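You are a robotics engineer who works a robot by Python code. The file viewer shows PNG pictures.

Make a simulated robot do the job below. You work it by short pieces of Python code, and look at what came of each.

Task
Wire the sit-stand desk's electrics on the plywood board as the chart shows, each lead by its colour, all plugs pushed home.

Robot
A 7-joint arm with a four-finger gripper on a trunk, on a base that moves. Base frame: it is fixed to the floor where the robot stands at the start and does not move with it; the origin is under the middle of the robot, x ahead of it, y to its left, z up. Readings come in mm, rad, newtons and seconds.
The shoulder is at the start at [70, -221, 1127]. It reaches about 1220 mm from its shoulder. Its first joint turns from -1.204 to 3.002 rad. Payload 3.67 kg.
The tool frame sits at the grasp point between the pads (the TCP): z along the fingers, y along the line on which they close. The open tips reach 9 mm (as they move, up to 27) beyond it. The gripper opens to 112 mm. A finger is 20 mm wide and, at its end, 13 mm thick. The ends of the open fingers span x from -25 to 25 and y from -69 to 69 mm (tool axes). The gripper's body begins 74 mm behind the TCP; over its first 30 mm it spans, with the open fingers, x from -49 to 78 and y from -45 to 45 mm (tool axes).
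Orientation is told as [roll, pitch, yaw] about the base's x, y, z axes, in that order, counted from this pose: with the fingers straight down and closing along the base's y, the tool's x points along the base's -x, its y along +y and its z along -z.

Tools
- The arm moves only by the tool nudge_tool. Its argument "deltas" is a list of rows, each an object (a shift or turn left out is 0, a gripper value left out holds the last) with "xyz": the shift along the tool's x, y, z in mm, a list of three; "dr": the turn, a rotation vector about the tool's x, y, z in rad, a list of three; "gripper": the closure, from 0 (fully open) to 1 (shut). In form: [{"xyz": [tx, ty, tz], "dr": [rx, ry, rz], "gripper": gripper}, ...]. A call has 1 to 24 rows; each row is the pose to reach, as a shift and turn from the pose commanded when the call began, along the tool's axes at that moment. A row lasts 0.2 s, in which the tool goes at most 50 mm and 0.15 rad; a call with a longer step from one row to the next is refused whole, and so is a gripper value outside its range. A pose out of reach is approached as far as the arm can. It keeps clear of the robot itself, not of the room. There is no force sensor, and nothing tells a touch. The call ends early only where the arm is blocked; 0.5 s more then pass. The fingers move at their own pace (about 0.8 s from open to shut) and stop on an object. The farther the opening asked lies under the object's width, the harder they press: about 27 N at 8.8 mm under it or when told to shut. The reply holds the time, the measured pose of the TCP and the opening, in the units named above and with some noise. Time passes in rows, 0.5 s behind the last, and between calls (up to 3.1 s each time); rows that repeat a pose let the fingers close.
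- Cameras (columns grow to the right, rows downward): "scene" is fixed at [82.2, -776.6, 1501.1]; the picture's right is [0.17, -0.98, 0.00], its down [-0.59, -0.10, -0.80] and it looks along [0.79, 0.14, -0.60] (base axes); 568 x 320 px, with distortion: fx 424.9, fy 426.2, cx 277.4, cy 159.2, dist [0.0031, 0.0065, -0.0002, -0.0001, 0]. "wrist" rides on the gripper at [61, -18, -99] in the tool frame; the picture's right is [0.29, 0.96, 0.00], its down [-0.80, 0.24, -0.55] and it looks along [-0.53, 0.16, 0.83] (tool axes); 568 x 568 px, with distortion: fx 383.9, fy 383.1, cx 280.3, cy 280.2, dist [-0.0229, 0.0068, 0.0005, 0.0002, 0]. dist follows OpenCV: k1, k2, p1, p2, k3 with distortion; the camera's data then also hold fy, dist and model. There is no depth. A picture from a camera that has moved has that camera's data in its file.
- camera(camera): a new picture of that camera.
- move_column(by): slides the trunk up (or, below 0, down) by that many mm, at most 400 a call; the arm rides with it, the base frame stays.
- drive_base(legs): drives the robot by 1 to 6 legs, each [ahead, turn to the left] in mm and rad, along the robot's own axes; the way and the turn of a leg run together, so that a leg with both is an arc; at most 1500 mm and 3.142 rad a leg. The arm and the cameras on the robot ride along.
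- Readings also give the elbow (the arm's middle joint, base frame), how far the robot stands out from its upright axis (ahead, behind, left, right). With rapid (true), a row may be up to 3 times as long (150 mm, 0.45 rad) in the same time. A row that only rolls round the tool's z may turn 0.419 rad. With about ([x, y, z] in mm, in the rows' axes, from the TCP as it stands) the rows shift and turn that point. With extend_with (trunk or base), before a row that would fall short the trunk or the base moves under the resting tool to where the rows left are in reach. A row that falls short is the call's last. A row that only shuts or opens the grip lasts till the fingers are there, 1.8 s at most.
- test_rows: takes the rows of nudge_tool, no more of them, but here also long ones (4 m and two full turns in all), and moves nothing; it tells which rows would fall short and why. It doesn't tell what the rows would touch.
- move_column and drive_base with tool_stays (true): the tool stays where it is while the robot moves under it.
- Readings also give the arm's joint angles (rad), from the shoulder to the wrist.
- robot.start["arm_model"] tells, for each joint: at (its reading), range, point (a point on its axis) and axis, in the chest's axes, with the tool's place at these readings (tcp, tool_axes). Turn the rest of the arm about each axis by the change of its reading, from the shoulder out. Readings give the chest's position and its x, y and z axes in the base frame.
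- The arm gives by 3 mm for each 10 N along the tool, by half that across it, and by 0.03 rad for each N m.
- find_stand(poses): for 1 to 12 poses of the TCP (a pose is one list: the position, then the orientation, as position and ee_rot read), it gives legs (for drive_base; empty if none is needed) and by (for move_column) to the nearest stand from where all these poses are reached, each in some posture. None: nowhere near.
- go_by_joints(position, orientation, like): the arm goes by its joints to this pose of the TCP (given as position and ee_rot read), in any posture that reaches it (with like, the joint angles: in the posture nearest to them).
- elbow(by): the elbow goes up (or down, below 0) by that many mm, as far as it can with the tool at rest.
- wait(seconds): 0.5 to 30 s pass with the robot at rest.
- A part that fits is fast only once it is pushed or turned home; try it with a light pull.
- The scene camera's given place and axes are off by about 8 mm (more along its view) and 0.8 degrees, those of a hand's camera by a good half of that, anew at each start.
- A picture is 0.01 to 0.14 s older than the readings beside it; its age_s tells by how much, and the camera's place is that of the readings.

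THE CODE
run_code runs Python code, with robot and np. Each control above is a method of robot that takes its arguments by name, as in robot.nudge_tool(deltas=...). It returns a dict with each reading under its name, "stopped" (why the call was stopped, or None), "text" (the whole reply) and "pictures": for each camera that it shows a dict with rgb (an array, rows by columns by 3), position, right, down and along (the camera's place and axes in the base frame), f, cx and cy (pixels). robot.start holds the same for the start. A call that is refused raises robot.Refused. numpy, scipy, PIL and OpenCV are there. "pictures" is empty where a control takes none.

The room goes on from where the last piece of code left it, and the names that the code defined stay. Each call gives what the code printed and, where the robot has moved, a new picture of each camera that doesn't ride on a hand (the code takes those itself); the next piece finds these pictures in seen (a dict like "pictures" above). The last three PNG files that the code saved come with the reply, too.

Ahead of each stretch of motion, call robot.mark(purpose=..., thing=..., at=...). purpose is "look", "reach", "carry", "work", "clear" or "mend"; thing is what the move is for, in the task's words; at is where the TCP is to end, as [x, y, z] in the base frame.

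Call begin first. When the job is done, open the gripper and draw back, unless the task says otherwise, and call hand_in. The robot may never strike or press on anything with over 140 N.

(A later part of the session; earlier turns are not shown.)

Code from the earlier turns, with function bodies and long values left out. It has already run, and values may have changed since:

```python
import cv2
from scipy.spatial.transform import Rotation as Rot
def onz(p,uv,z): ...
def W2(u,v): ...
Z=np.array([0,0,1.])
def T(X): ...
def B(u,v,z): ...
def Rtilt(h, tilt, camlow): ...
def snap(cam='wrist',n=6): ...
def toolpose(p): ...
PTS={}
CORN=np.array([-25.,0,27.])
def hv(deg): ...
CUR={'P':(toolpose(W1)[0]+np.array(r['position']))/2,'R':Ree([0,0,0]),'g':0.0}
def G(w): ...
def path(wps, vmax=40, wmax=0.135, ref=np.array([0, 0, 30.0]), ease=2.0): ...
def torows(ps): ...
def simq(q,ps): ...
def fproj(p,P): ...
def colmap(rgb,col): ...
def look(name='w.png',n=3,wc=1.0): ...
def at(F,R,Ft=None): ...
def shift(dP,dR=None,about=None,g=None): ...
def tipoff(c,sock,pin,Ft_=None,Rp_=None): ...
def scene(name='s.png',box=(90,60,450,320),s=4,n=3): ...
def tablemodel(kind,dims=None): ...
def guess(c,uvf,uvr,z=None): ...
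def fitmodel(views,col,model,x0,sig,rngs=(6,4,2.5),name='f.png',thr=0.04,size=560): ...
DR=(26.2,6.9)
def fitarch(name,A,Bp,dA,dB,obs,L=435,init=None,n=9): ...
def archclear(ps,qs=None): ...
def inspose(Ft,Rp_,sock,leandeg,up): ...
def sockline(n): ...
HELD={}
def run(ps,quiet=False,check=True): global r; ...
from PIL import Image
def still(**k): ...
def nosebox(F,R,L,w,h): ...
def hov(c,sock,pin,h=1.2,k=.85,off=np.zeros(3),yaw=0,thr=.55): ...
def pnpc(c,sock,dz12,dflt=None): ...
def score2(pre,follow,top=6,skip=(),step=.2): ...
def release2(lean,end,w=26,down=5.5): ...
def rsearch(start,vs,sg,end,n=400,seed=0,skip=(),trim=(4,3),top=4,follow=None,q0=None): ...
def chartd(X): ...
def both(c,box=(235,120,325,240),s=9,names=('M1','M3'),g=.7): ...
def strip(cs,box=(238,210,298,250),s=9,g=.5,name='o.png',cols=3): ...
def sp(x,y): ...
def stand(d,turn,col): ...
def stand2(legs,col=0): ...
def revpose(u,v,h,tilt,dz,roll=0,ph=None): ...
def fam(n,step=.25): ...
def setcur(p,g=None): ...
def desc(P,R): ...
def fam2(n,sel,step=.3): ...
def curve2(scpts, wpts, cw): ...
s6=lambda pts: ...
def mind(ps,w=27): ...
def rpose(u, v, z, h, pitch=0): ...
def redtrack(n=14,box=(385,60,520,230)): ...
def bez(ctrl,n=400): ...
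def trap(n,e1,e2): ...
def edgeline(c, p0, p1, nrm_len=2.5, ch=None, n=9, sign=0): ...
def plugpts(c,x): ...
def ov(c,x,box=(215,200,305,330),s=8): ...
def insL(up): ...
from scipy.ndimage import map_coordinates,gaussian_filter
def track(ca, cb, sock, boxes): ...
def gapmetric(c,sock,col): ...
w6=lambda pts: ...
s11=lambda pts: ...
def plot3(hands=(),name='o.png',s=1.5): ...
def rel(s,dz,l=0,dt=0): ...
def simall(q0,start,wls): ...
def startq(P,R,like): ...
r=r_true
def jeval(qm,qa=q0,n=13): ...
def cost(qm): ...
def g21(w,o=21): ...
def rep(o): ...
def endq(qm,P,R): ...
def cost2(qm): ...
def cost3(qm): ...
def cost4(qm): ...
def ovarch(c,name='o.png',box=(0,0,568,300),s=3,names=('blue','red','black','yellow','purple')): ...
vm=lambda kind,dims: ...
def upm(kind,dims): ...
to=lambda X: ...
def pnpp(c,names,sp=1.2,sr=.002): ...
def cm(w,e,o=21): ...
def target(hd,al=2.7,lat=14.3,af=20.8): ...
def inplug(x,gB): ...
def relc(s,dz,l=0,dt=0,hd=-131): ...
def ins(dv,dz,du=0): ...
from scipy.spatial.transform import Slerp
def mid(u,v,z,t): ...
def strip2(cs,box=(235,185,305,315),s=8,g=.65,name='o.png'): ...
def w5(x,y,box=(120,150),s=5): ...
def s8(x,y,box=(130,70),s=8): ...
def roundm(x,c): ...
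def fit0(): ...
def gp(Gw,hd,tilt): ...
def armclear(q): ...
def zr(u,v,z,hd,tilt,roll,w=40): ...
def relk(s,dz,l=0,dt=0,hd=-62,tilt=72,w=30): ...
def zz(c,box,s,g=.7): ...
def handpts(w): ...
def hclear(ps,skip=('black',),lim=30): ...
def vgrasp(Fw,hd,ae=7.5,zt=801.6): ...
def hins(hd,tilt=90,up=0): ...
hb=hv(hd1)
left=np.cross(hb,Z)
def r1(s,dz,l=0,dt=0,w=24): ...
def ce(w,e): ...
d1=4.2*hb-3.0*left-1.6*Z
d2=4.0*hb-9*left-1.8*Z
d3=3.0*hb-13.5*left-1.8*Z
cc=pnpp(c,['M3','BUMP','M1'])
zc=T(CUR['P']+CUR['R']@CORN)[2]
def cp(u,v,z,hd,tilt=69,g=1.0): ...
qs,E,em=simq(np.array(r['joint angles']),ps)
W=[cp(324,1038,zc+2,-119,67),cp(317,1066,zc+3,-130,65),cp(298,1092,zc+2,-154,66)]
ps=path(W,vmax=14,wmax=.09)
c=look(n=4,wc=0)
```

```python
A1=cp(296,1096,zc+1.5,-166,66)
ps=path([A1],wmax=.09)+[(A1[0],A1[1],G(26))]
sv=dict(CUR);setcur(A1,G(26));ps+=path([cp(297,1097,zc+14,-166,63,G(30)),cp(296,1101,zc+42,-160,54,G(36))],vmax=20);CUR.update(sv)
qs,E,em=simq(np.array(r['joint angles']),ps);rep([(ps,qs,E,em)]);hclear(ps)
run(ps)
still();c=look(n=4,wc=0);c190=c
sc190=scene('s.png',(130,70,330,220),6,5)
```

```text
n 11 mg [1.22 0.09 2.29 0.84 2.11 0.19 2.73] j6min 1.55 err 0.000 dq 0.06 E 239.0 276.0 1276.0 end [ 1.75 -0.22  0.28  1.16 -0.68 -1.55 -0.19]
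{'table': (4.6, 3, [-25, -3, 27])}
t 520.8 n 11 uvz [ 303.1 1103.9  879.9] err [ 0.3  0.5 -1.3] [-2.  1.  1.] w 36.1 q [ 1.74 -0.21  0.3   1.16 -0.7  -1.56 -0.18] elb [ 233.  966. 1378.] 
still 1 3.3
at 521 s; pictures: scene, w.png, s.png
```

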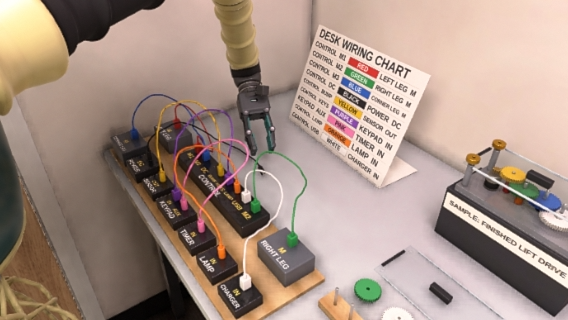

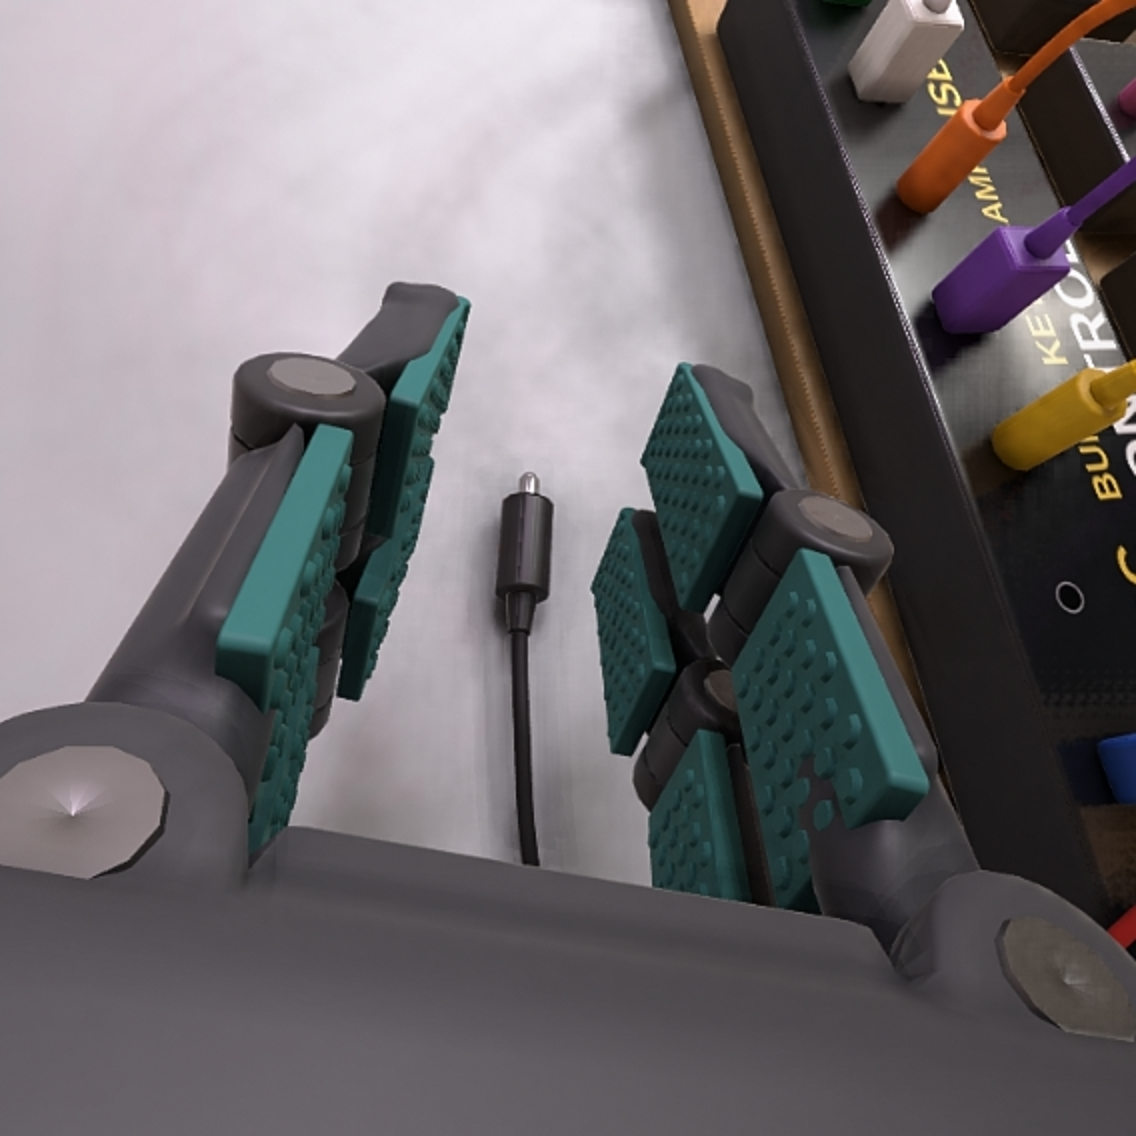

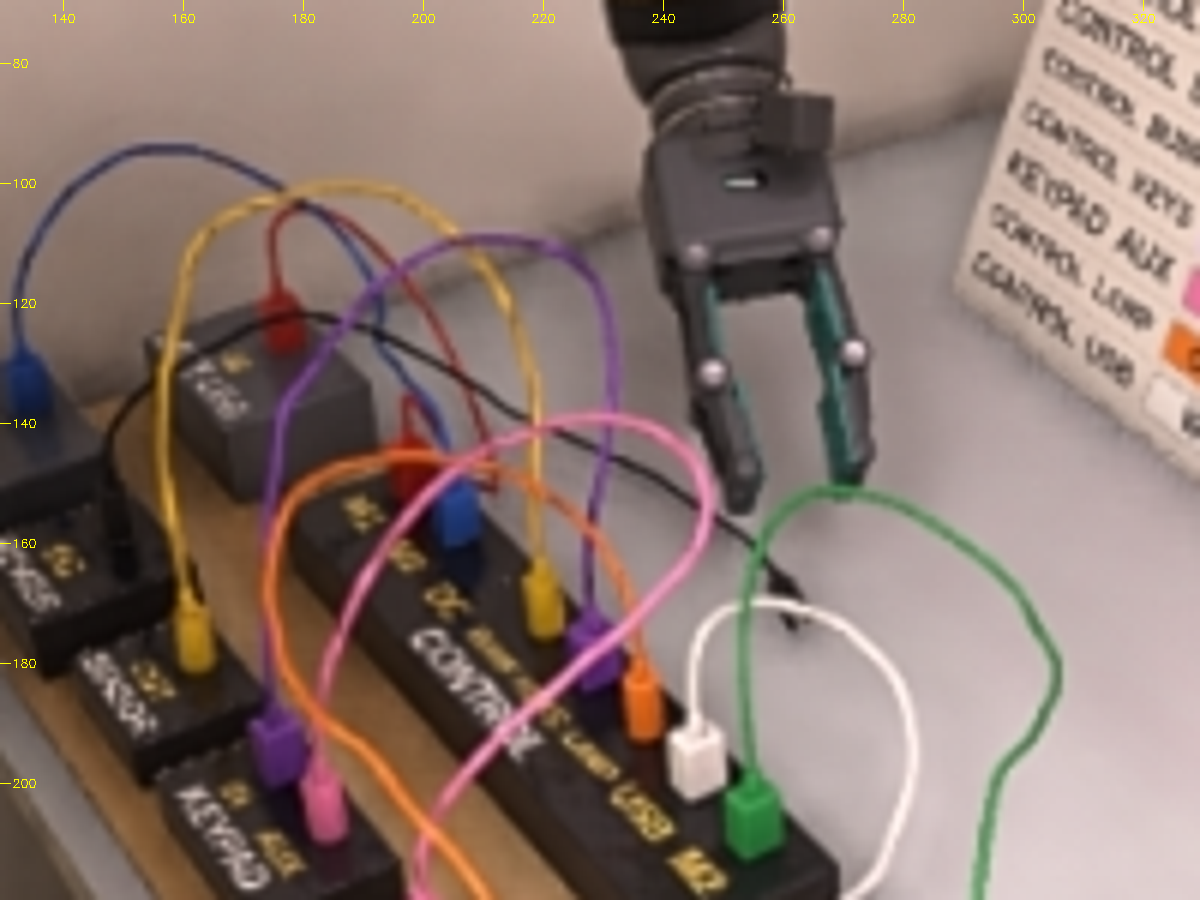

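```python
cc=pnpp(c,['KEYS','BUMP','CLAMP']);c190c=cc
x0=guess(cc,(528,497),(522,596),z=807);print(np.round(x0,1))
xk=fitmodel([(cc,c['w'])],'black',tablemodel('r',DR),x0,[3,3,.05,8],rngs=(4,2.5),name='f.png')
xk_d=fitmodel([(cc,c['w'])],'black',tablemodel('r'),list(xk)+[26.2,6.9],[3,3,.05,8,2,1],rngs=(2.5,),name=None)
Fk=B(*xk[:3]);dK=hv(xk[3])
print('nose tip a',(onz(cc,W2(529.5,472),807)-Fk)@dK)
pk_s=[np.array([130+(x+.5)/6-.5,70+(y+.5)/6-.5]) for x,y in [(108,460),(125,405),(200,352),(290,316),(370,328),(440,360),(520,412),(600,452),(680,490),(740,535)]]
pk_w=[W2(*p) for p in [(519,650),(521,720),(526,800),(530,860)]]
C=fitarch('black',PTS['POWER']+36*Z,Fk-36.2*dK,Z,-dK,[(sc190,pk_s),(cc,pk_w)],L=435,init=[B(*p) for p in [(450,880,920),(465,930,920),(470,990,895),(470,1040,850),(420,1075,820),(365,1095,806)]],n=10)
```

```text
pnpp vs readings [0.2  0.15 0.55] [ 0.5 -0.7  0.6] vs cmd [ 0.2   1.28 -0.61] {'KEYS': (109, 0.6), 'BUMP': (105, 0.18), 'CLAMP': (97, 0.34)}
[ 266.3 1085.4  807.  -167.2]
fit [ 267.65 1085.73  806.99 -167.03] n [90] med px 0.32
fit [ 267.61 1085.73  806.99 -167.07   26.14    6.72] n [89] med px 0.09
nose tip a 8.718527809133615
black [[444.0, 849.0, 882.0], [443.0, 866.0, 914.0], [444.0, 902.0, 927.0], [450.0, 939.0, 923.0], [458.0, 973.0, 905.0], [462.0, 1003.0, 880.0], [459.0, 1029.0, 852.0], [446.0, 1056.0, 828.0], [420.0, 1080.0, 811.0], [385.0, 1094.0, 805.0], [347.0, 1099.0, 805.0], [308.0, 1095.0, 807.0]] cost 32.7
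at 521 s; pictures: f.png
```

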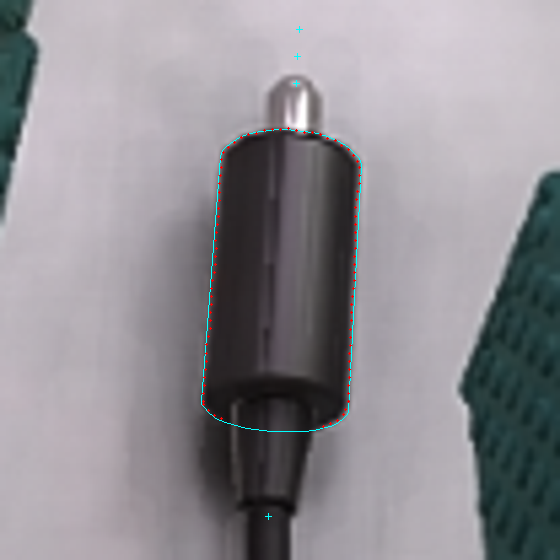

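```python
gV=vgrasp(Fk,xk[3],ae=7.5,zt=801.5);print(desc(*gV),T(gV[0]))
def up(p,dz,w):return (p[0]+dz*Z,p[1],G(w))
W=[zr(293,1110,888,-140,36,10,36),zr(296,1116,905,-115,22,45,34),zr(297,1106,880,-110,8,105,30),up(gV,26,26)]
ps=path(W,vmax=30,wmax=.145);qs,E,em=simq(np.array(r['joint angles']),ps);rep([(ps,qs,E,em)]);hclear(ps,skip=(),lim=45);print([armclear(q)[0] for q in qs[::2]]);print(qs[::3].round(2))
iH=hins(-82,90,14)
sv=dict(CUR);setcur(gV,1.0)
sl2=Slerp([0,1],Rot.from_matrix([gV[1],iH[1]]));Fv=np.array([-32.5,0,21.6])
def mid2(u,v,z,t):return at(B(u,v,z),sl2(t).as_matrix(),Fv)
WT=[mid2(272,1085,830,.08),mid2(290,1075,860,.5),mid2(308,1030,872,.93),iH]
pt=path(WT,vmax=25,wmax=.13);CUR.update(sv)
q_=simq(qs[-1],[(gV[0],gV[1],0)])[0][-1];q2,E2,em2=simq(q_,pt);rep([(pt,q2,E2,em2)]);hclear([(p,R,G(14)) for p,R,g in pt],lim=40);archclear(pt,q2);print([armclear(q)[0] for q in q2[::2]]);print(q2[::3].round(2))
print(np.array([T(R[:,2]) for p,R,g in pt[::3]]).round(2).tolist())
```

```text
([287.0, 1090.0, 786.0], 13, 0) [ 299.323 1093.024  828.5  ]
   n 24 mg [0.87 0.11 2.22 0.8  2.18 0.46 1.01] j6min 0.33 err 0.000 dq 0.11 E 152.0 250.0 1381.0 end [ 2.04 -0.29  0.01  1.72  0.37 -0.33  1.99]
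{'table': (27.5, 23, [-25, -13, 27]), 'purple': (31.1, 23, [-24, -43, -125]), 'black': (22.3, 23, [25, -13, 27])}
[145, 137, 138, 136, 140, 149, 162, 173, 186, 201, 218, 235]
[[ 1.75 -0.2   0.31  1.16 -0.68 -1.55 -0.16]
 [ 1.83 -0.11  0.34  1.23 -0.55 -1.39  0.08]
 [ 1.9  -0.06  0.32  1.3  -0.42 -1.25  0.38]
 [ 1.96 -0.05  0.27  1.37 -0.29 -1.11  0.7 ]
 [ 2.02 -0.07  0.21  1.46 -0.17 -0.95  1.02]
 [ 2.06 -0.12  0.14  1.53 -0.02 -0.81  1.33]
 [ 2.09 -0.19  0.07  1.61  0.13 -0.66  1.64]
 [ 2.08 -0.27  0.02  1.69  0.3  -0.44  1.91]]
   n 20 mg [0.94 0.14 1.85 0.81 2.5  0.19 1.04] j6min 0.32 err 0.000 dq 0.12 E -33.0 239.0 1243.0 end [ 1.47  0.27  0.72  1.16  0.06 -1.8   0.7 ]
{'table': (6.5, 0, [-25, 7, 27]), 'ctl': (21.9, 19, [-25, -7, 27]), 'pBUMP': (11.2, 18, [-25, -20, 15]), 'pM3': (12.8, 19, [-25, 20, 26]), 'yellow': (8.5, 18, [25, -20, 15]), 'purple': (33.8, 0, [-24, -43, -150]), 'blue': (18.2, 19, [-5, 20, 26]), 'red': (30.2, 19, [5, 27, -21])}
arches {'yellow': (5, 18, 'fingers'), 'purple': (34, 0, 'wrist'), 'black': (0, 0, 'fingers'), 'blue': (13, 19, 'fingers'), 'red': (30, 17, 'fingers')}
[227, 214, 187, 153, 117, 82, 52, 30, 29, 58]
[[ 2.01 -0.26  0.03  1.69  0.36 -0.32  1.97]
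 [ 2.01  0.02  0.19  1.68  0.25 -0.46  1.7 ]
 [ 1.93  0.22  0.34  1.58  0.17 -0.73  1.44]
 [ 1.8   0.33  0.47  1.43  0.13 -1.06  1.22]
 [ 1.66  0.34  0.59  1.26  0.12 -1.42  1.02]
 [ 1.52  0.29  0.68  1.1   0.09 -1.75  0.83]
 [ 1.47  0.27  0.72  1.16  0.06 -1.8   0.71]]
[[0.02, -0.01, -1.0], [0.23, -0.2, -0.95], [0.39, -0.43, -0.82], [0.45, -0.65, -0.61], [0.4, -0.84, -0.37], [0.26, -0.96, -0.13], [0.15, -0.99, -0.01]]
at 521 s; pictures: none, as the robot has not moved
```

```python
robot.mark(purpose='mend',thing='black plug, gripped crosswise from above',at=[float(x) for x in gV[0]])
W[-1]=up(gV,20,26)
ps=path(W,vmax=30,wmax=.146);print(len(ps));run(ps)
still();c=look(n=4,wc=0);c191=c
xk1=fitmodel([(c,c['w'])],'black',tablemodel('r',(26.15,6.73)),xk,[3,3,.05,3],rngs=(6,4,2.5),name='f.png')
print('CORN',T(c['Pt']+c['Rt']@CORN),'err',T(c['Pt']-CUR['P']))
```

```text
24
t 525.9 n 24 uvz [ 299.5 1094.4  847.6] err [ 0.2  1.4 -0.9] [ 1. -1.  3.] w 26.2 q [ 2.03 -0.3   0.    1.7   0.39 -0.33  1.98] elb [ 253.  914. 1511.] 
still 4 2.4
fit [ 268.43 1084.52  806.99 -165.78] n [106] med px 0.18
CORN [ 275.499 1088.022  820.489] err [ 0.584  0.577 -1.045]
at 526 s; pictures: scene, w.png, f.png
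```

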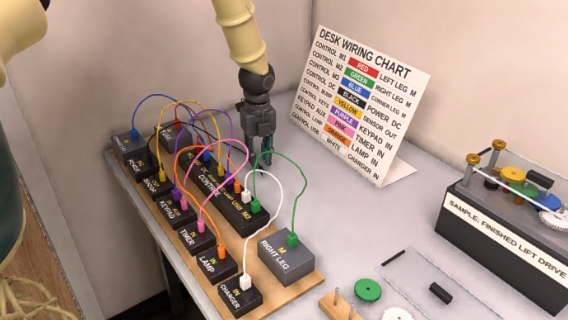

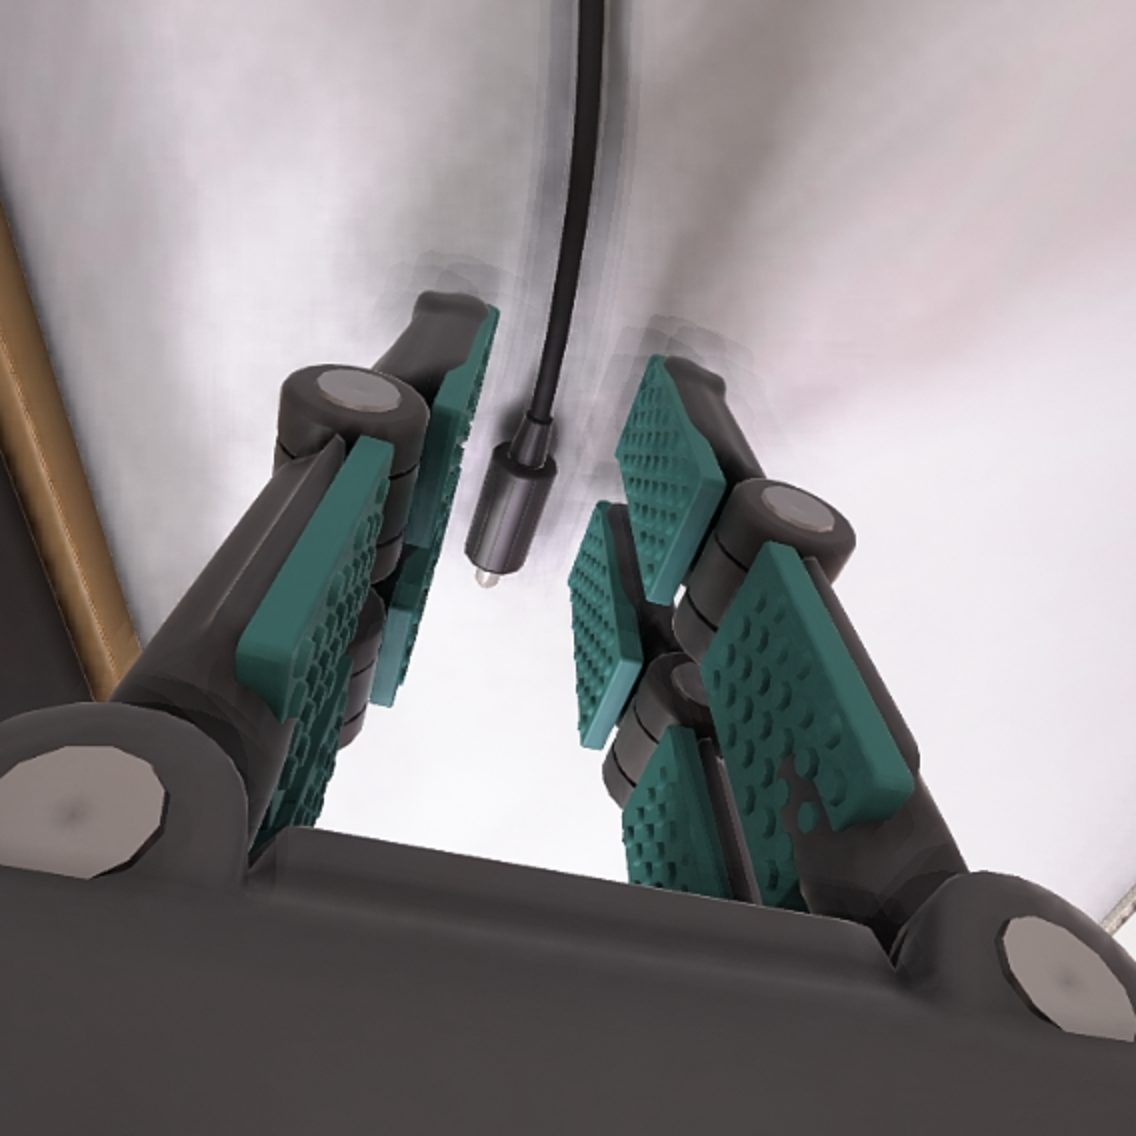

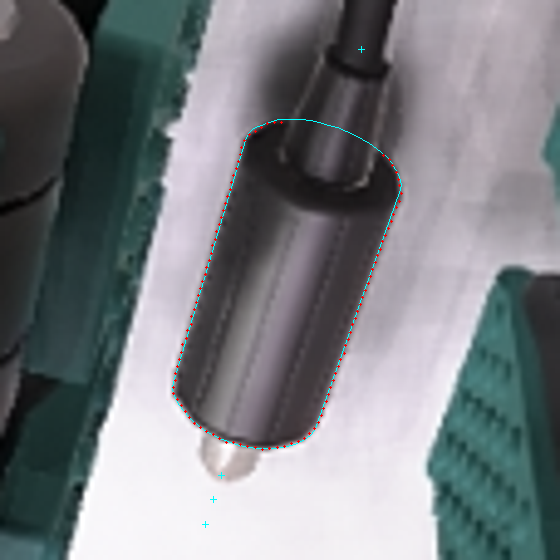

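```python
DK=(26.15,6.73)
gV=vgrasp(B(*xk1[:3]),-166.3,ae=7.5,zt=801.7);e=c['Pt']-CUR['P']
ps=path([(gV[0]-e+7*Z,gV[1],G(22)),(gV[0]-e,gV[1],G(22))],vmax=9);run(ps)
still();c=look(n=4,wc=0);c192=c
xk2=fitmodel([(c,c['w'])],'black',tablemodel('r',DK),xk1,[3,3,.05,3],rngs=(6,4,2.5),name='f.png')
print('CORN',T(c['Pt']+c['Rt']@CORN),'err',T(c['Pt']-CUR['P']),'plug in tool',(B(*xk2[:3])-c['Pt'])@c['Rt'],hv(xk2[3])@c['Rt'])
```

```text
t 527.3 n 5 uvz [ 300.  1091.5  829. ] err [ 0.6 -0.1 -0.7] [-1. -1. -2.] w 22.2 q [ 1.99 -0.3  -0.    1.69  0.4  -0.32  1.98] elb [ 256.  917. 1498.] 
still 0 7.2
fit [ 268.93 1084.16  806.99 -165.47] n [116] med px 0.23
CORN [ 275.709 1085.315  801.562] err [ 0.59  -0.307 -1.217] plug in tool [-31.865   0.494  21.583] [-1.    -0.012  0.001]
at 527 s; pictures: scene, w.png, f.png
```

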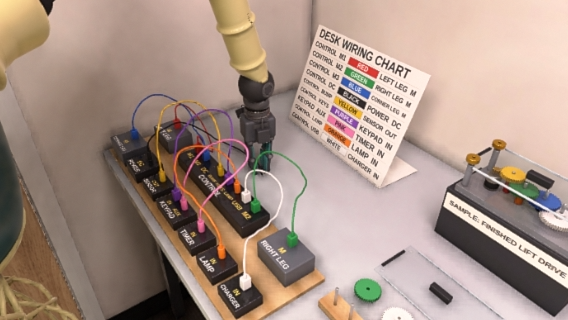

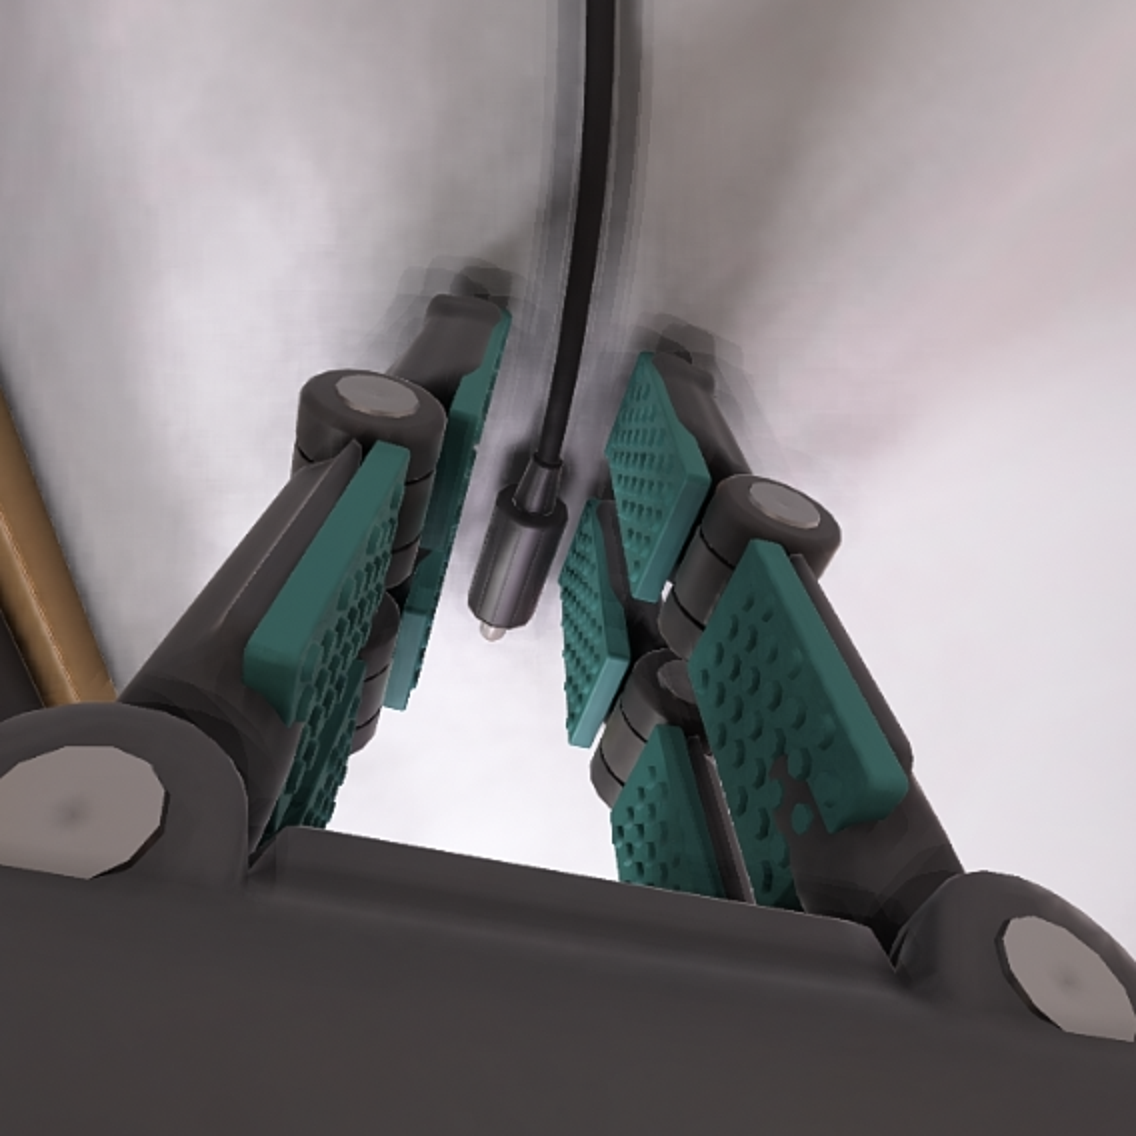

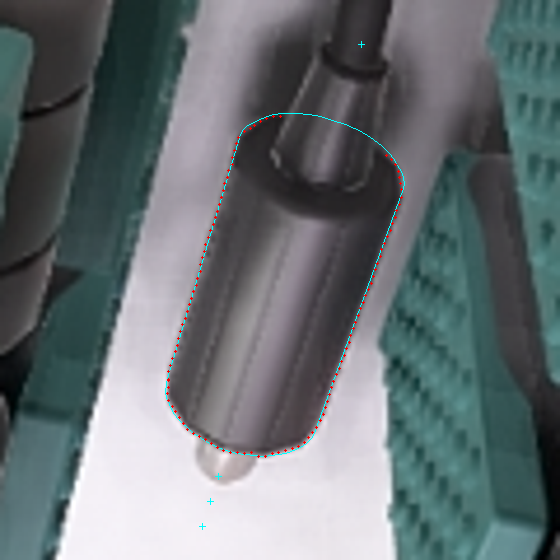

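```python
run([shift(-.3*Z,g=G(18.5)),shift(-.3*Z,g=1.0)])
still();c=look(n=6,wc=0);c193=c
def toolm(x,c):
    d=np.array([-1,x[3],x[4]]);d/=np.linalg.norm(d);n=np.array([0,0,-1.]);n=n-d*(n@d);n/=np.linalg.norm(n);Rp_=np.array([d,np.cross(n,d),n]).T
    return c['Pt']+c['Rt']@np.array(x[:3]),c['Rt']@Rp_,'r',DK
zt=(B(0,0,806.9)-c['Pt'])@c['Rt'];Ct=T(c['Pt']+c['Rt']@np.array([-20,0,27.]))[2];z0=27-(806.9-Ct);print('z prior',z0,Ct)
xt=fitmodel([(c,c['w'])],'black',toolm,[-32,0,z0,0,0],[3,.6,.4,.02,.01],rngs=(4,2.5),name='f.png')
```

```text
t 528.1 n 2 uvz [ 298.8 1092.8  830.8] err [-0.7  1.1  1.4] [ 1. -1. -2.] w 14.4 q [ 2.   -0.3  -0.    1.69  0.4  -0.32  1.98] elb [ 255.  918. 1496.] 
still 0 6.8
z prior 23.929730312450715 803.8297303124507
fit [-33.11  -0.39  23.95  -0.01   0.  ] n [64] med px 0.16
at 528 s; pictures: scene, w.png, f.png
```

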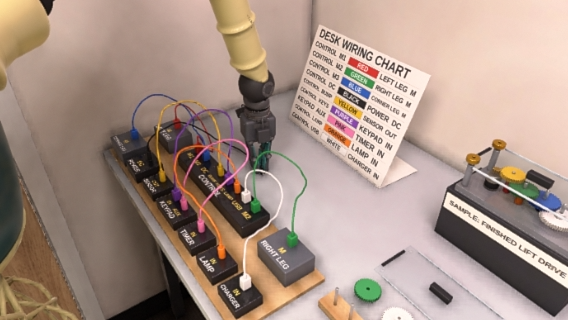

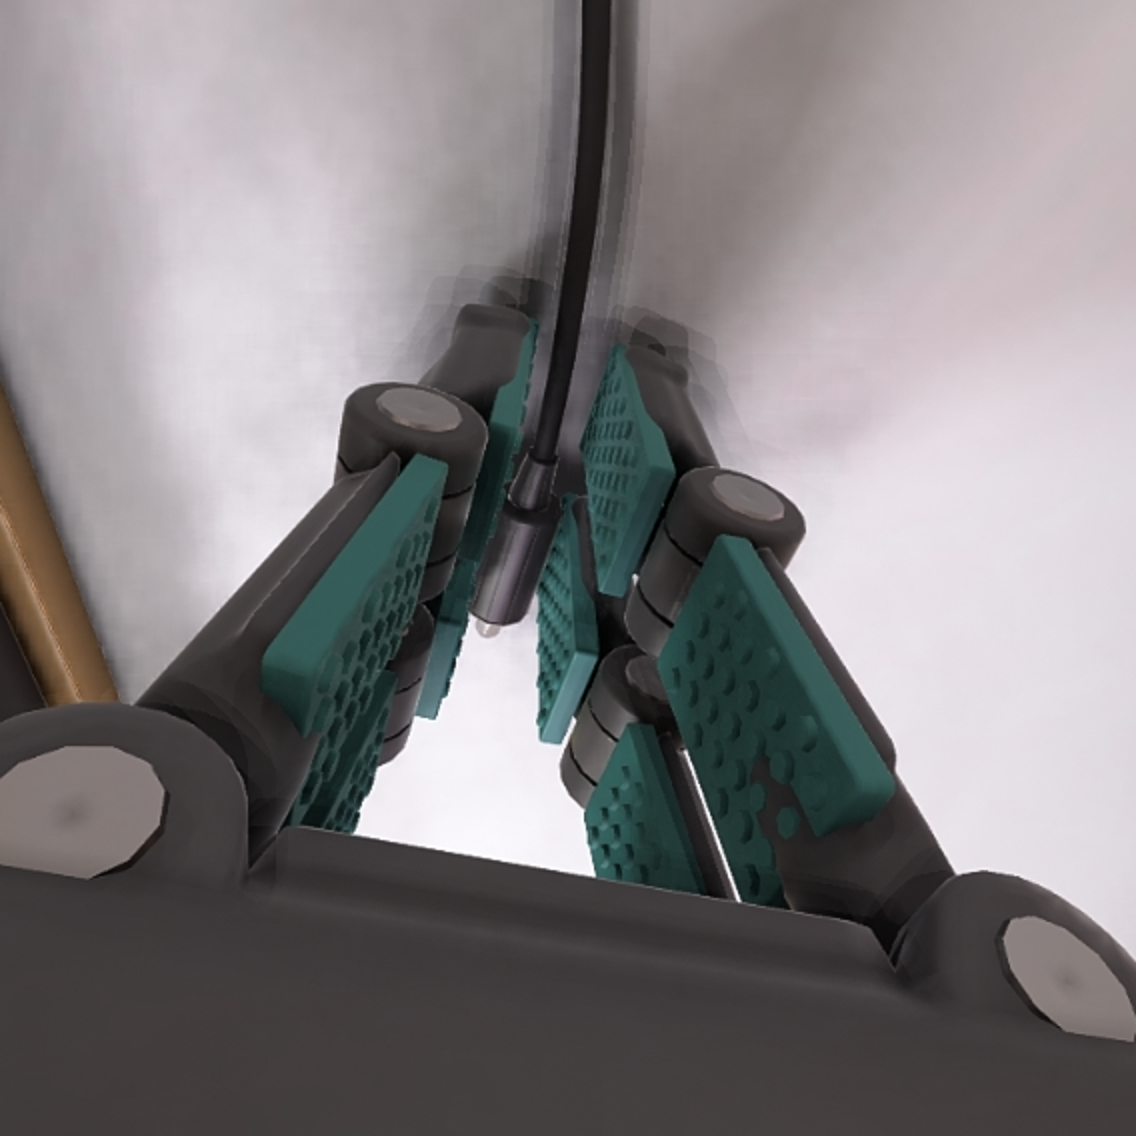

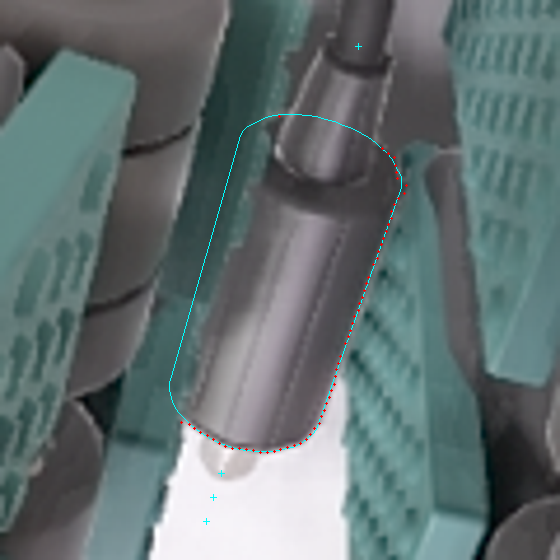

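```python
for cx in (c192,c193):
    print(T(toolpose(cx['raw'])[0]).round(2))
    x_=fitmodel([(cx,cx['w'])],'black',toolm,[-32,0,22.5,0,0],[3,1.5,3,.03,.004],rngs=(4,2.5),name=None)
for i in range(4):print(T(toolpose(snap('wrist',1))[0]).round(2))
a=zz(c192,(200,120,380,350),4);b=zz(c193,(200,120,380,350),4)
Image.fromarray(np.hstack([a,b])).save('o.png')
# board edge shift
def edgepos(c):
    g=colmap(c['rgb'],'orange');out=[]
    for row in (230,260,290,320):
        p=gaussian_filter(c['rgb'][row-2:row+3,:90,2].astype('f').mean(0),.7);d=np.diff(p);k=int(np.argmax(d));k=k+(d[k-1]-d[k+1])/(2*(d[k-1]-2*d[k]+d[k+1]))+.5
        out.append(T(onz(c,np.array([k,row]),800)).round(2).tolist())
    return out
print(edgepos(c191));print(edgepos(c192));print(edgepos(c193))
```

```text
[ 300.   1091.17  828.06]
fit [-32.07   0.53  21.88  -0.01   0.  ] n [114] med px 0.26
[ 300.92 1091.81  830.82]
fit [-33.08  -0.43  23.89  -0.01   0.  ] n [63] med px 0.16
[ 300.92 1091.81  830.82]
[ 300.92 1091.81  830.82]
[ 300.92 1091.81  830.82]
[ 300.92 1091.81  830.82]
[[283.54, 995.08, 800.0], [268.42, 995.08, 800.0], [251.7, 995.03, 800.0], [232.46, 984.72, 800.0]]
[[294.99, 996.63, 800.0], [281.74, 995.19, 800.0], [267.14, 995.27, 800.0], [250.89, 994.99, 800.0]]
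[[293.57, 994.62, 800.0], [280.15, 995.04, 800.0], [265.28, 994.77, 800.0], [248.78, 995.5, 800.0]]
at 528 s; pictures: o.png
```

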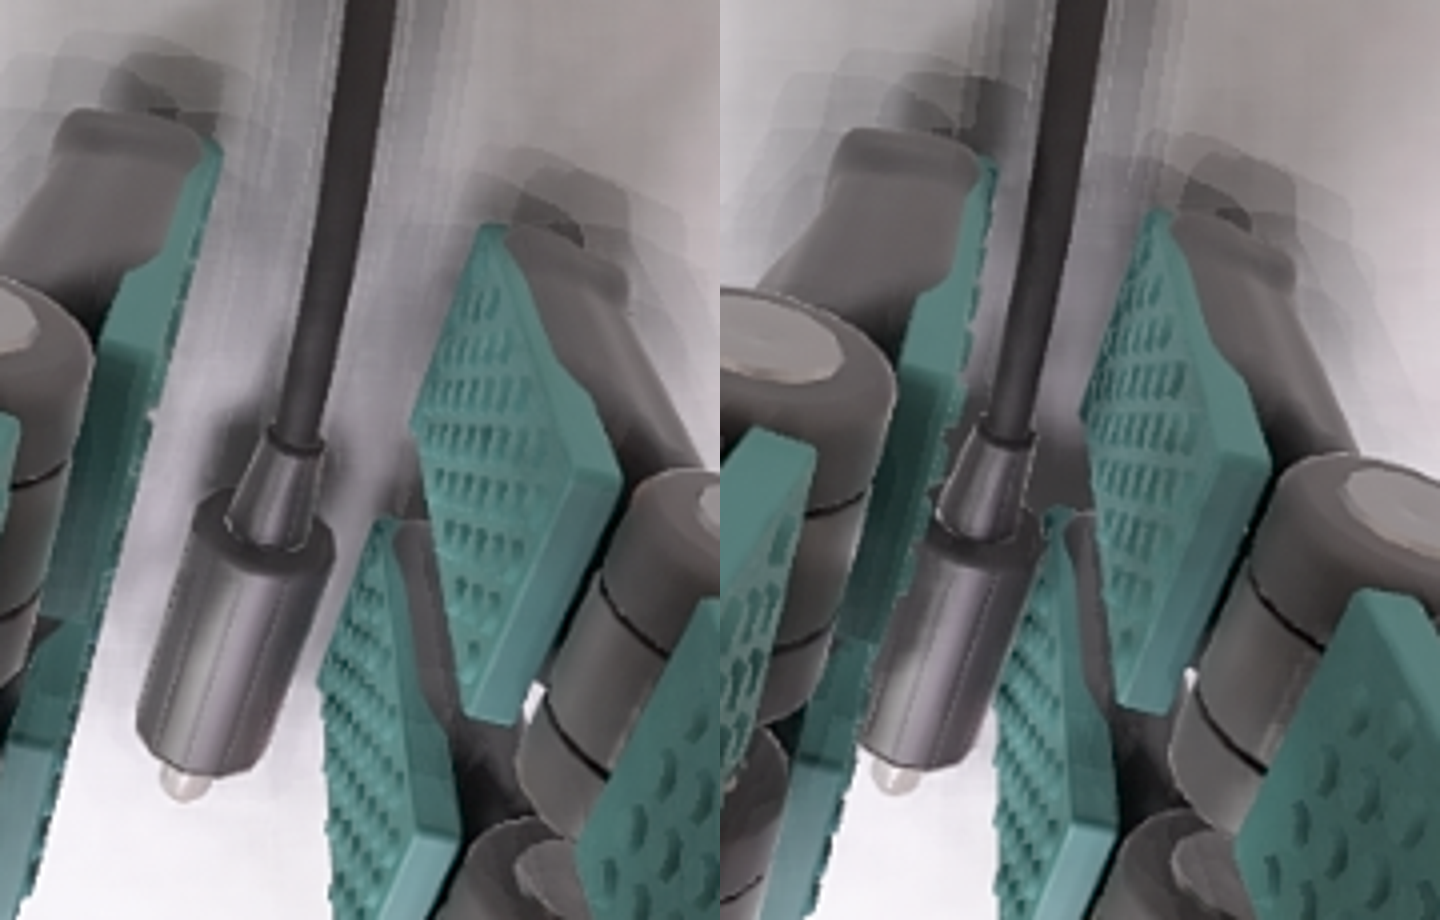

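```python
def toolin(x):
    d=np.array([-1,x[3],x[4]]);d/=np.linalg.norm(d);n=np.array([0,0,-1.]);n=n-d*(n@d);n/=np.linalg.norm(n);return np.array(x[:3]),np.array([d,np.cross(n,d),n]).T
Ft,Rp=toolin(xt);HELD.update(kind='r',dims=DK,nose=(8.6,2.7,2.7));PIN=8.6
iH=inspose(Ft,Rp,PTS['DC'],97,16.5);print(desc(*iH),T(iH[1][:,0]),T(iH[1][:,2]))
gV=(CUR['P'].copy(),CUR['R'].copy());print(T(gV[0]+gV[1]@Ft))
sl2=Slerp([0,1],Rot.from_matrix([gV[1],iH[1]]))
def mid2(u,v,z,t):return at(B(u,v,z),sl2(t).as_matrix(),Ft)
WT=[mid2(270,1084,826,.04),mid2(284,1076,858,.35),mid2(304,1048,874,.72),mid2(314,1012,871,.96)]
pt=path(WT,vmax=22,wmax=.125);q2,E2,em2=simq(np.array(r['joint angles']),pt);rep([(pt,q2,E2,em2)]);hclear([(p,R,G(14)) for p,R,g in pt],lim=40);archclear(pt,q2);print([armclear(q)[0] for q in q2[::2]])
print([T(p+R@Ft).round().tolist() for p,R,g in pt[::2]])
print(robot.test_rows(deltas=torows(pt))['text'][:300])
plot3([(pt[i][0],pt[i][1],G(14)) for i in (6,12,len(pt)-1)]+[(iH[0],iH[1],G(14))],'o.png',1.2)
```

```text
([321.0, 950.0, 884.0], -83, 90) [-0.008 -0.002  1.   ] [ 0.122 -0.993 -0.001]
[ 267.347 1083.413  805.496]
   n 19 mg [0.93 0.12 1.87 0.81 2.47 0.17 1.04] j6min 0.31 err 0.000 dq 0.11 E -29.0 248.0 1254.0 end [ 1.48  0.25  0.69  1.07  0.08 -1.84  0.74]
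{'table': (7.6, 0, [-25, 7, 27]), 'ctl': (37.5, 18, [-25, -20, 26]), 'pBUMP': (30.1, 18, [-15, -20, 26]), 'pM3': (39.1, 18, [-15, 20, 26]), 'yellow': (24.2, 18, [25, -20, 26]), 'purple': (31.3, 0, [-24, -43, -150]), 'red': (33.3, 17, [5, 20, 26])}
arches {'yellow': (24, 18, 'fingers'), 'purple': (31, 0, 'wrist'), 'black': (1, 0, 'fingers'), 'red': (29, 18, 'fingers')}
[229, 220, 196, 167, 134, 102, 73, 48, 34, 30]
[[268.0, 1084.0, 811.0], [272.0, 1084.0, 836.0], [277.0, 1082.0, 849.0], [283.0, 1077.0, 857.0], [288.0, 1071.0, 864.0], [295.0, 1063.0, 871.0], [301.0, 1053.0, 874.0], [307.0, 1040.0, 873.0], [312.0, 1022.0, 872.0], [314.0, 1012.0, 871.0]]
every row is in reach
at 528 s; pictures: scene, o.png
```

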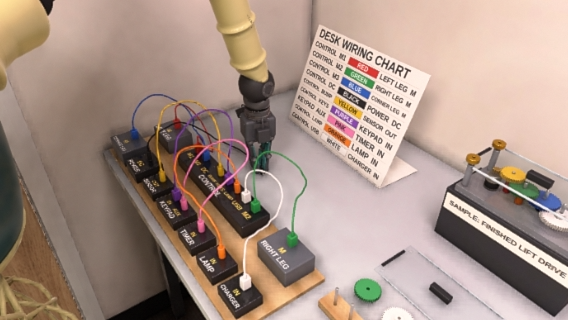

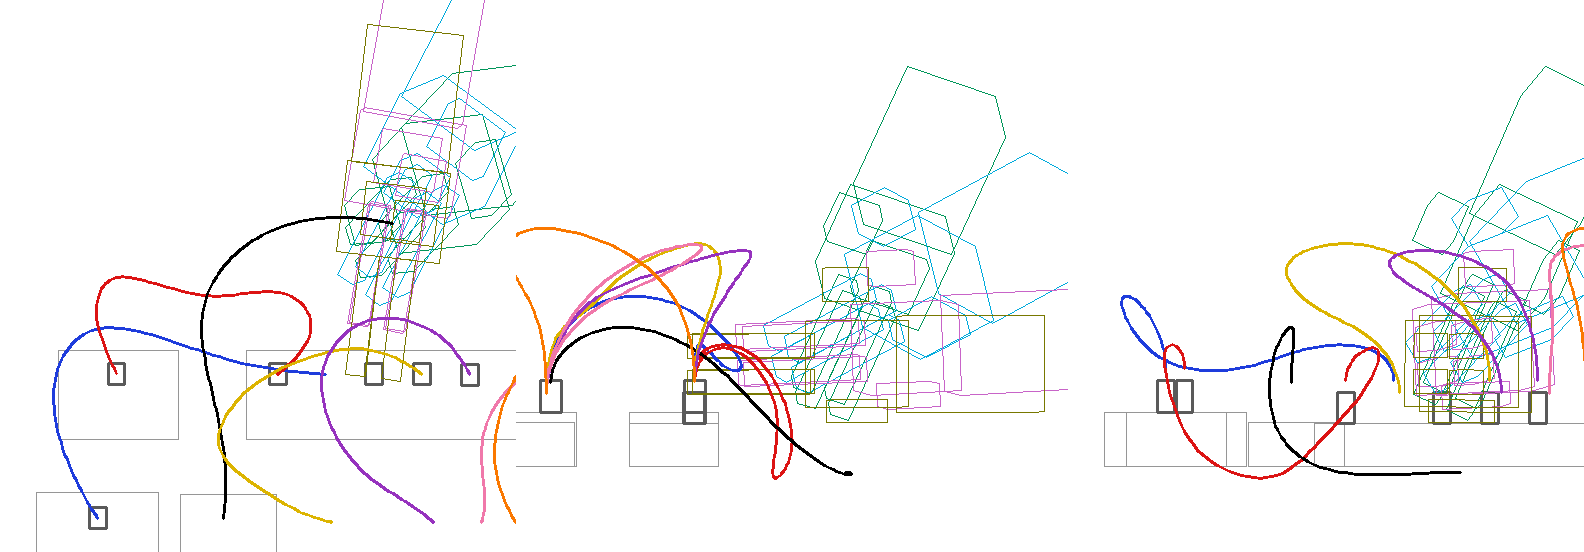

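```python
robot.mark(purpose='mend',thing='black plug back to CONTROL DC',at=[float(x) for x in iH[0]])
run(pt)
still();c=look(n=6,wc=0);c194=c
sc194=scene('s.png',(120,60,320,210),6,5)
xt2=fitmodel([(c,c['w'])],'black',toolm,xt,[1,.5,.5,.02,.02],rngs=(4,2.5),name='f.png')
```

```text
t 532.4 n 19 uvz [ 311.3 1034.7  904.2] err [-0.6  0.4 -1. ] [1. 4. 5.] w 14.4 q [ 1.48  0.25  0.69  1.06  0.08 -1.84  0.73] elb [  19. 1026. 1254.] 
still 1 4.6
fit [-33.01  -0.61  24.    -0.02   0.  ] n [64] med px 0.13
at 532 s; pictures: scene, w.png, s.png, f.png
```

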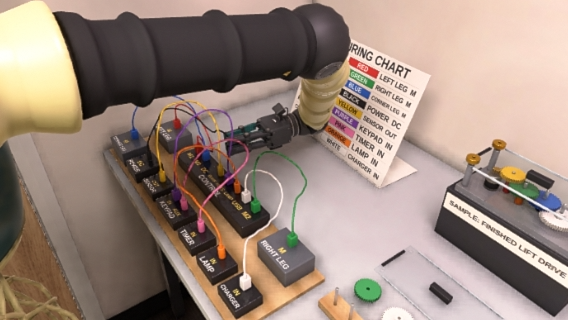

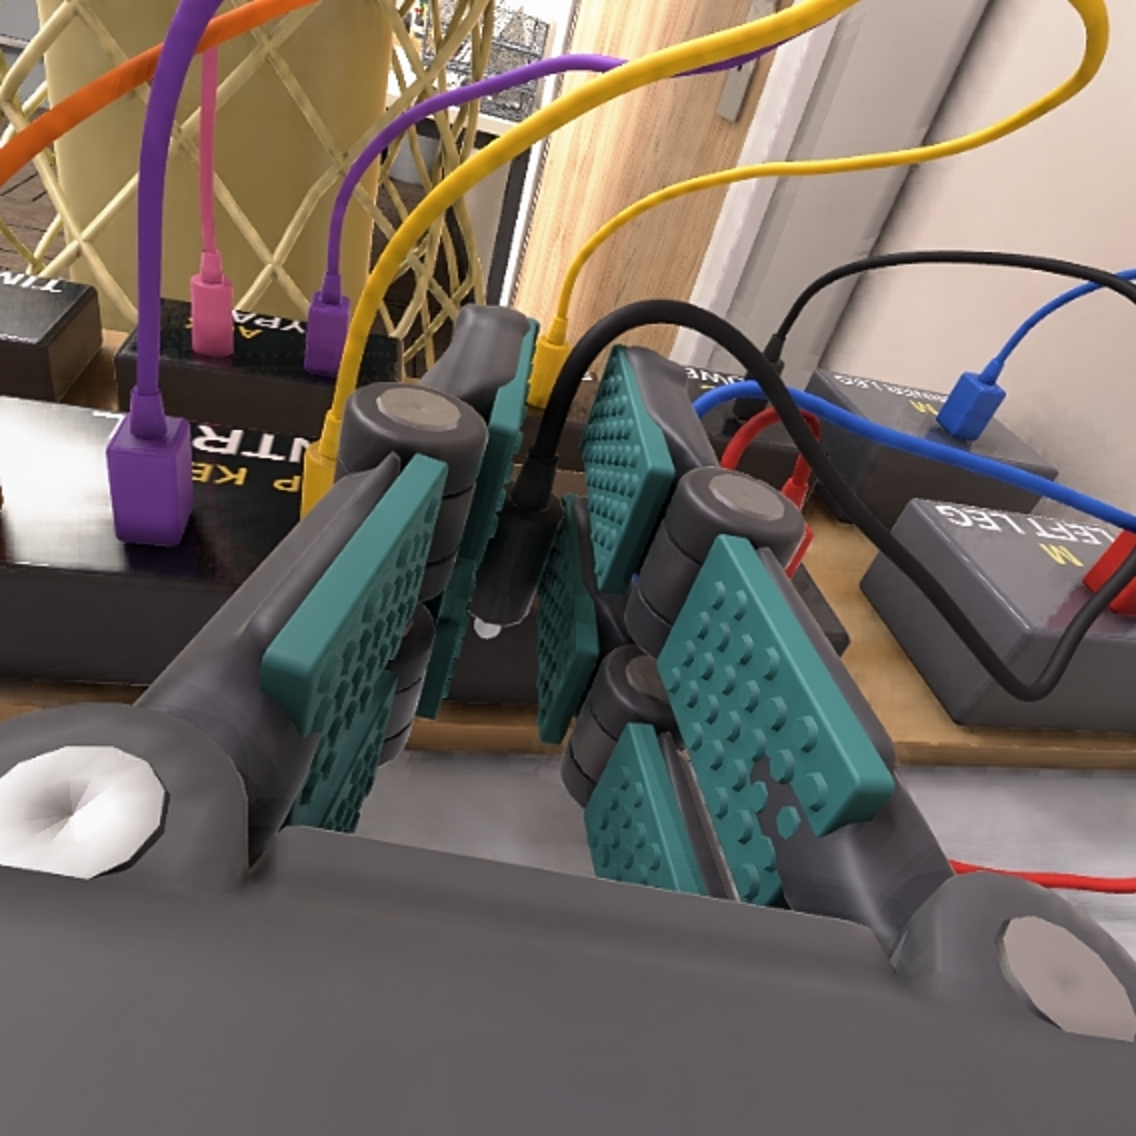

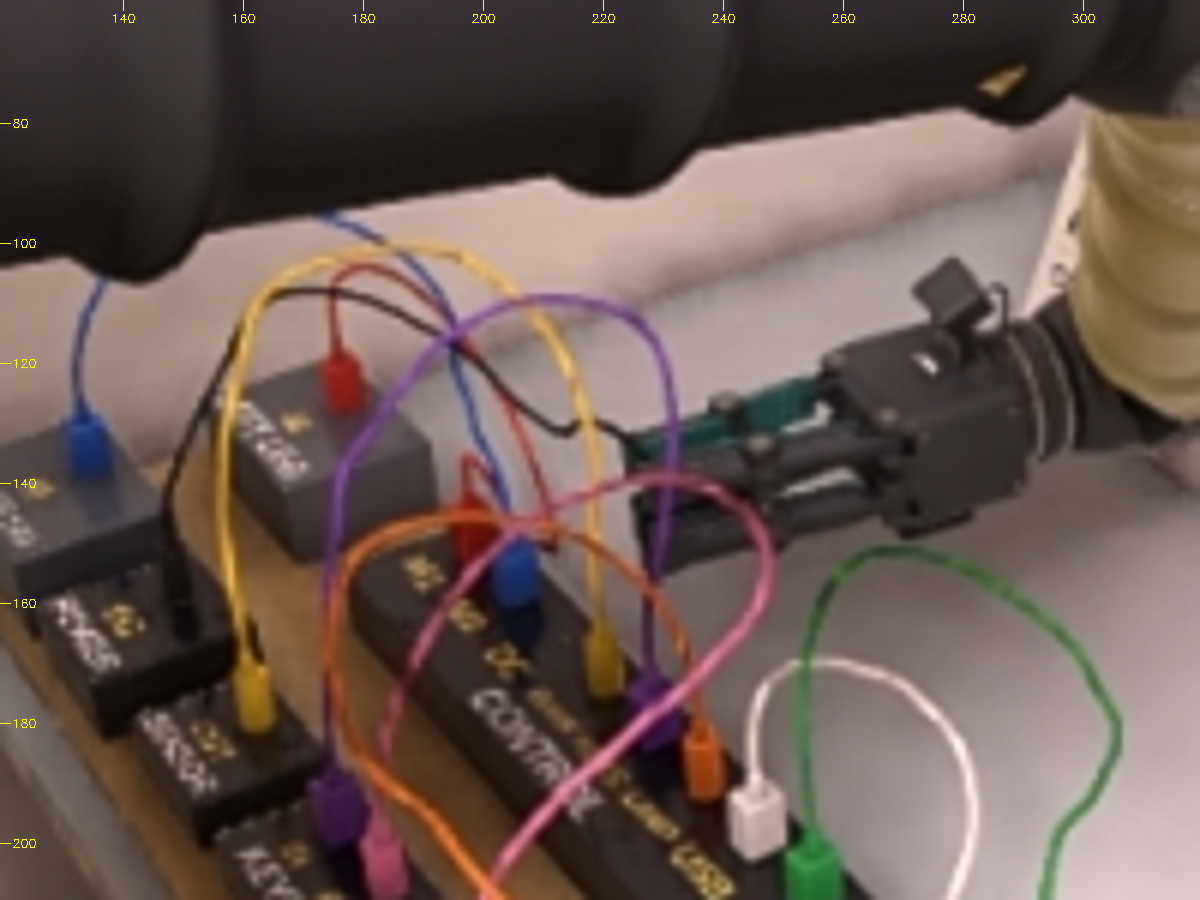

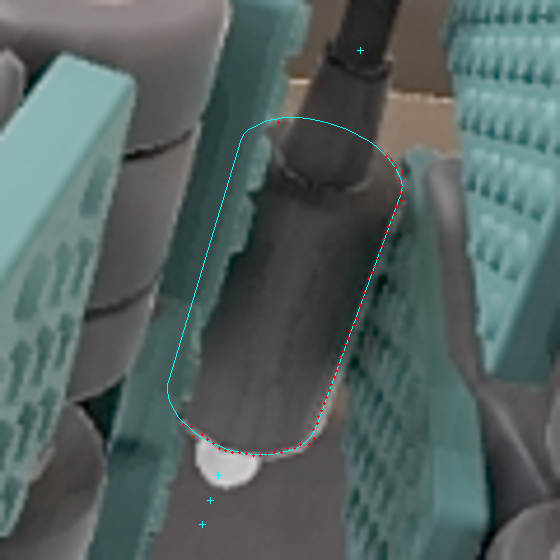

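```python
xt=np.array([-33.05,-.55,23.95,-.017,0.]);Ft,Rp=toolin(xt)
iH=inspose(Ft,Rp,PTS['DC'],97,15.5)
ps=path([(iH[0]+18*hv(97)+4*Z,iH[1]),iH],vmax=16);hclear([(p,R,G(14)) for p,R,g in ps]);run(ps)
still();c=look(n=6,wc=0);c195=c
cc=pnpp(c,['KEYS','KIN','AUX','CLAMP','CORNER']);tipoff(cc,'DC',PIN)
def show2(c,name='o.png',box=(215,285,275,345),s=13,g=.55):
    a=zz(c,box,s,g);b=a.copy();to=lambda X:((fproj(c,np.array(X))-np.array(box[:2])+.5)*s-.5).round().astype(np.int32)
    cv2.polylines(a,[to(sockline('DC'))],False,(255,0,0),1)
    ce_=c['Pt']+c['Rt']@(Ft+(PIN-2.7)*Rp[:,0]);v=ce_-c['position'];v/=np.linalg.norm(v);e1=np.cross(v,Z);e1/=np.linalg.norm(e1);e2=np.cross(v,e1)
    cv2.polylines(a,[to([ce_+2.7*(np.cos(t)*e1+np.sin(t)*e2) for t in np.linspace(0,6.29,40)])],False,(0,255,0),1)
    ft=ce_+Z*(PTS['DC'][2]-ce_[2]);cv2.polylines(a,[to([ft+2.7*hv(t) for t in range(0,361,15)])],False,(0,255,255),1)
    Image.fromarray(np.hstack([a,b])).save(name)
show2(cc)
```

```text
{'ctl': (23.6, 4, [-25, -20, 26]), 'pBUMP': (11.6, 2, [-15, -20, 26]), 'pM3': (12.7, 4, [-25, 20, 26]), 'yellow': (6.4, 2, [25, -20, 26]), 'blue': (18.0, 4, [-15, 20, 26]), 'red': (29.9, 4, [5, 27, -21])}
t 533.8 n 5 uvz [316.1 991.9 896.3] err [ 0.2 -0.4  0.3] [-2.  0.  2.] w 14.4 q [ 1.47  0.25  0.71  1.15  0.06 -1.82  0.68] elb [  16. 1022. 1248.] 
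still 2 4.0
CLAMP few 0
pnpp vs readings [-0.37 -0.19 -0.17] [ 1.4 -1.8  0.7] vs cmd [ 0.38  0.49 -0.36] {'KEYS': (103, 0.13), 'KIN': (37, 0.26), 'AUX': (73, 0.21), 'CORNER': (70, 0.18)}
tip [0.23 0.52 6.51] axis [-0.002  0.001 -1.   ]
at 534 s; pictures: scene, w.png, o.png
```

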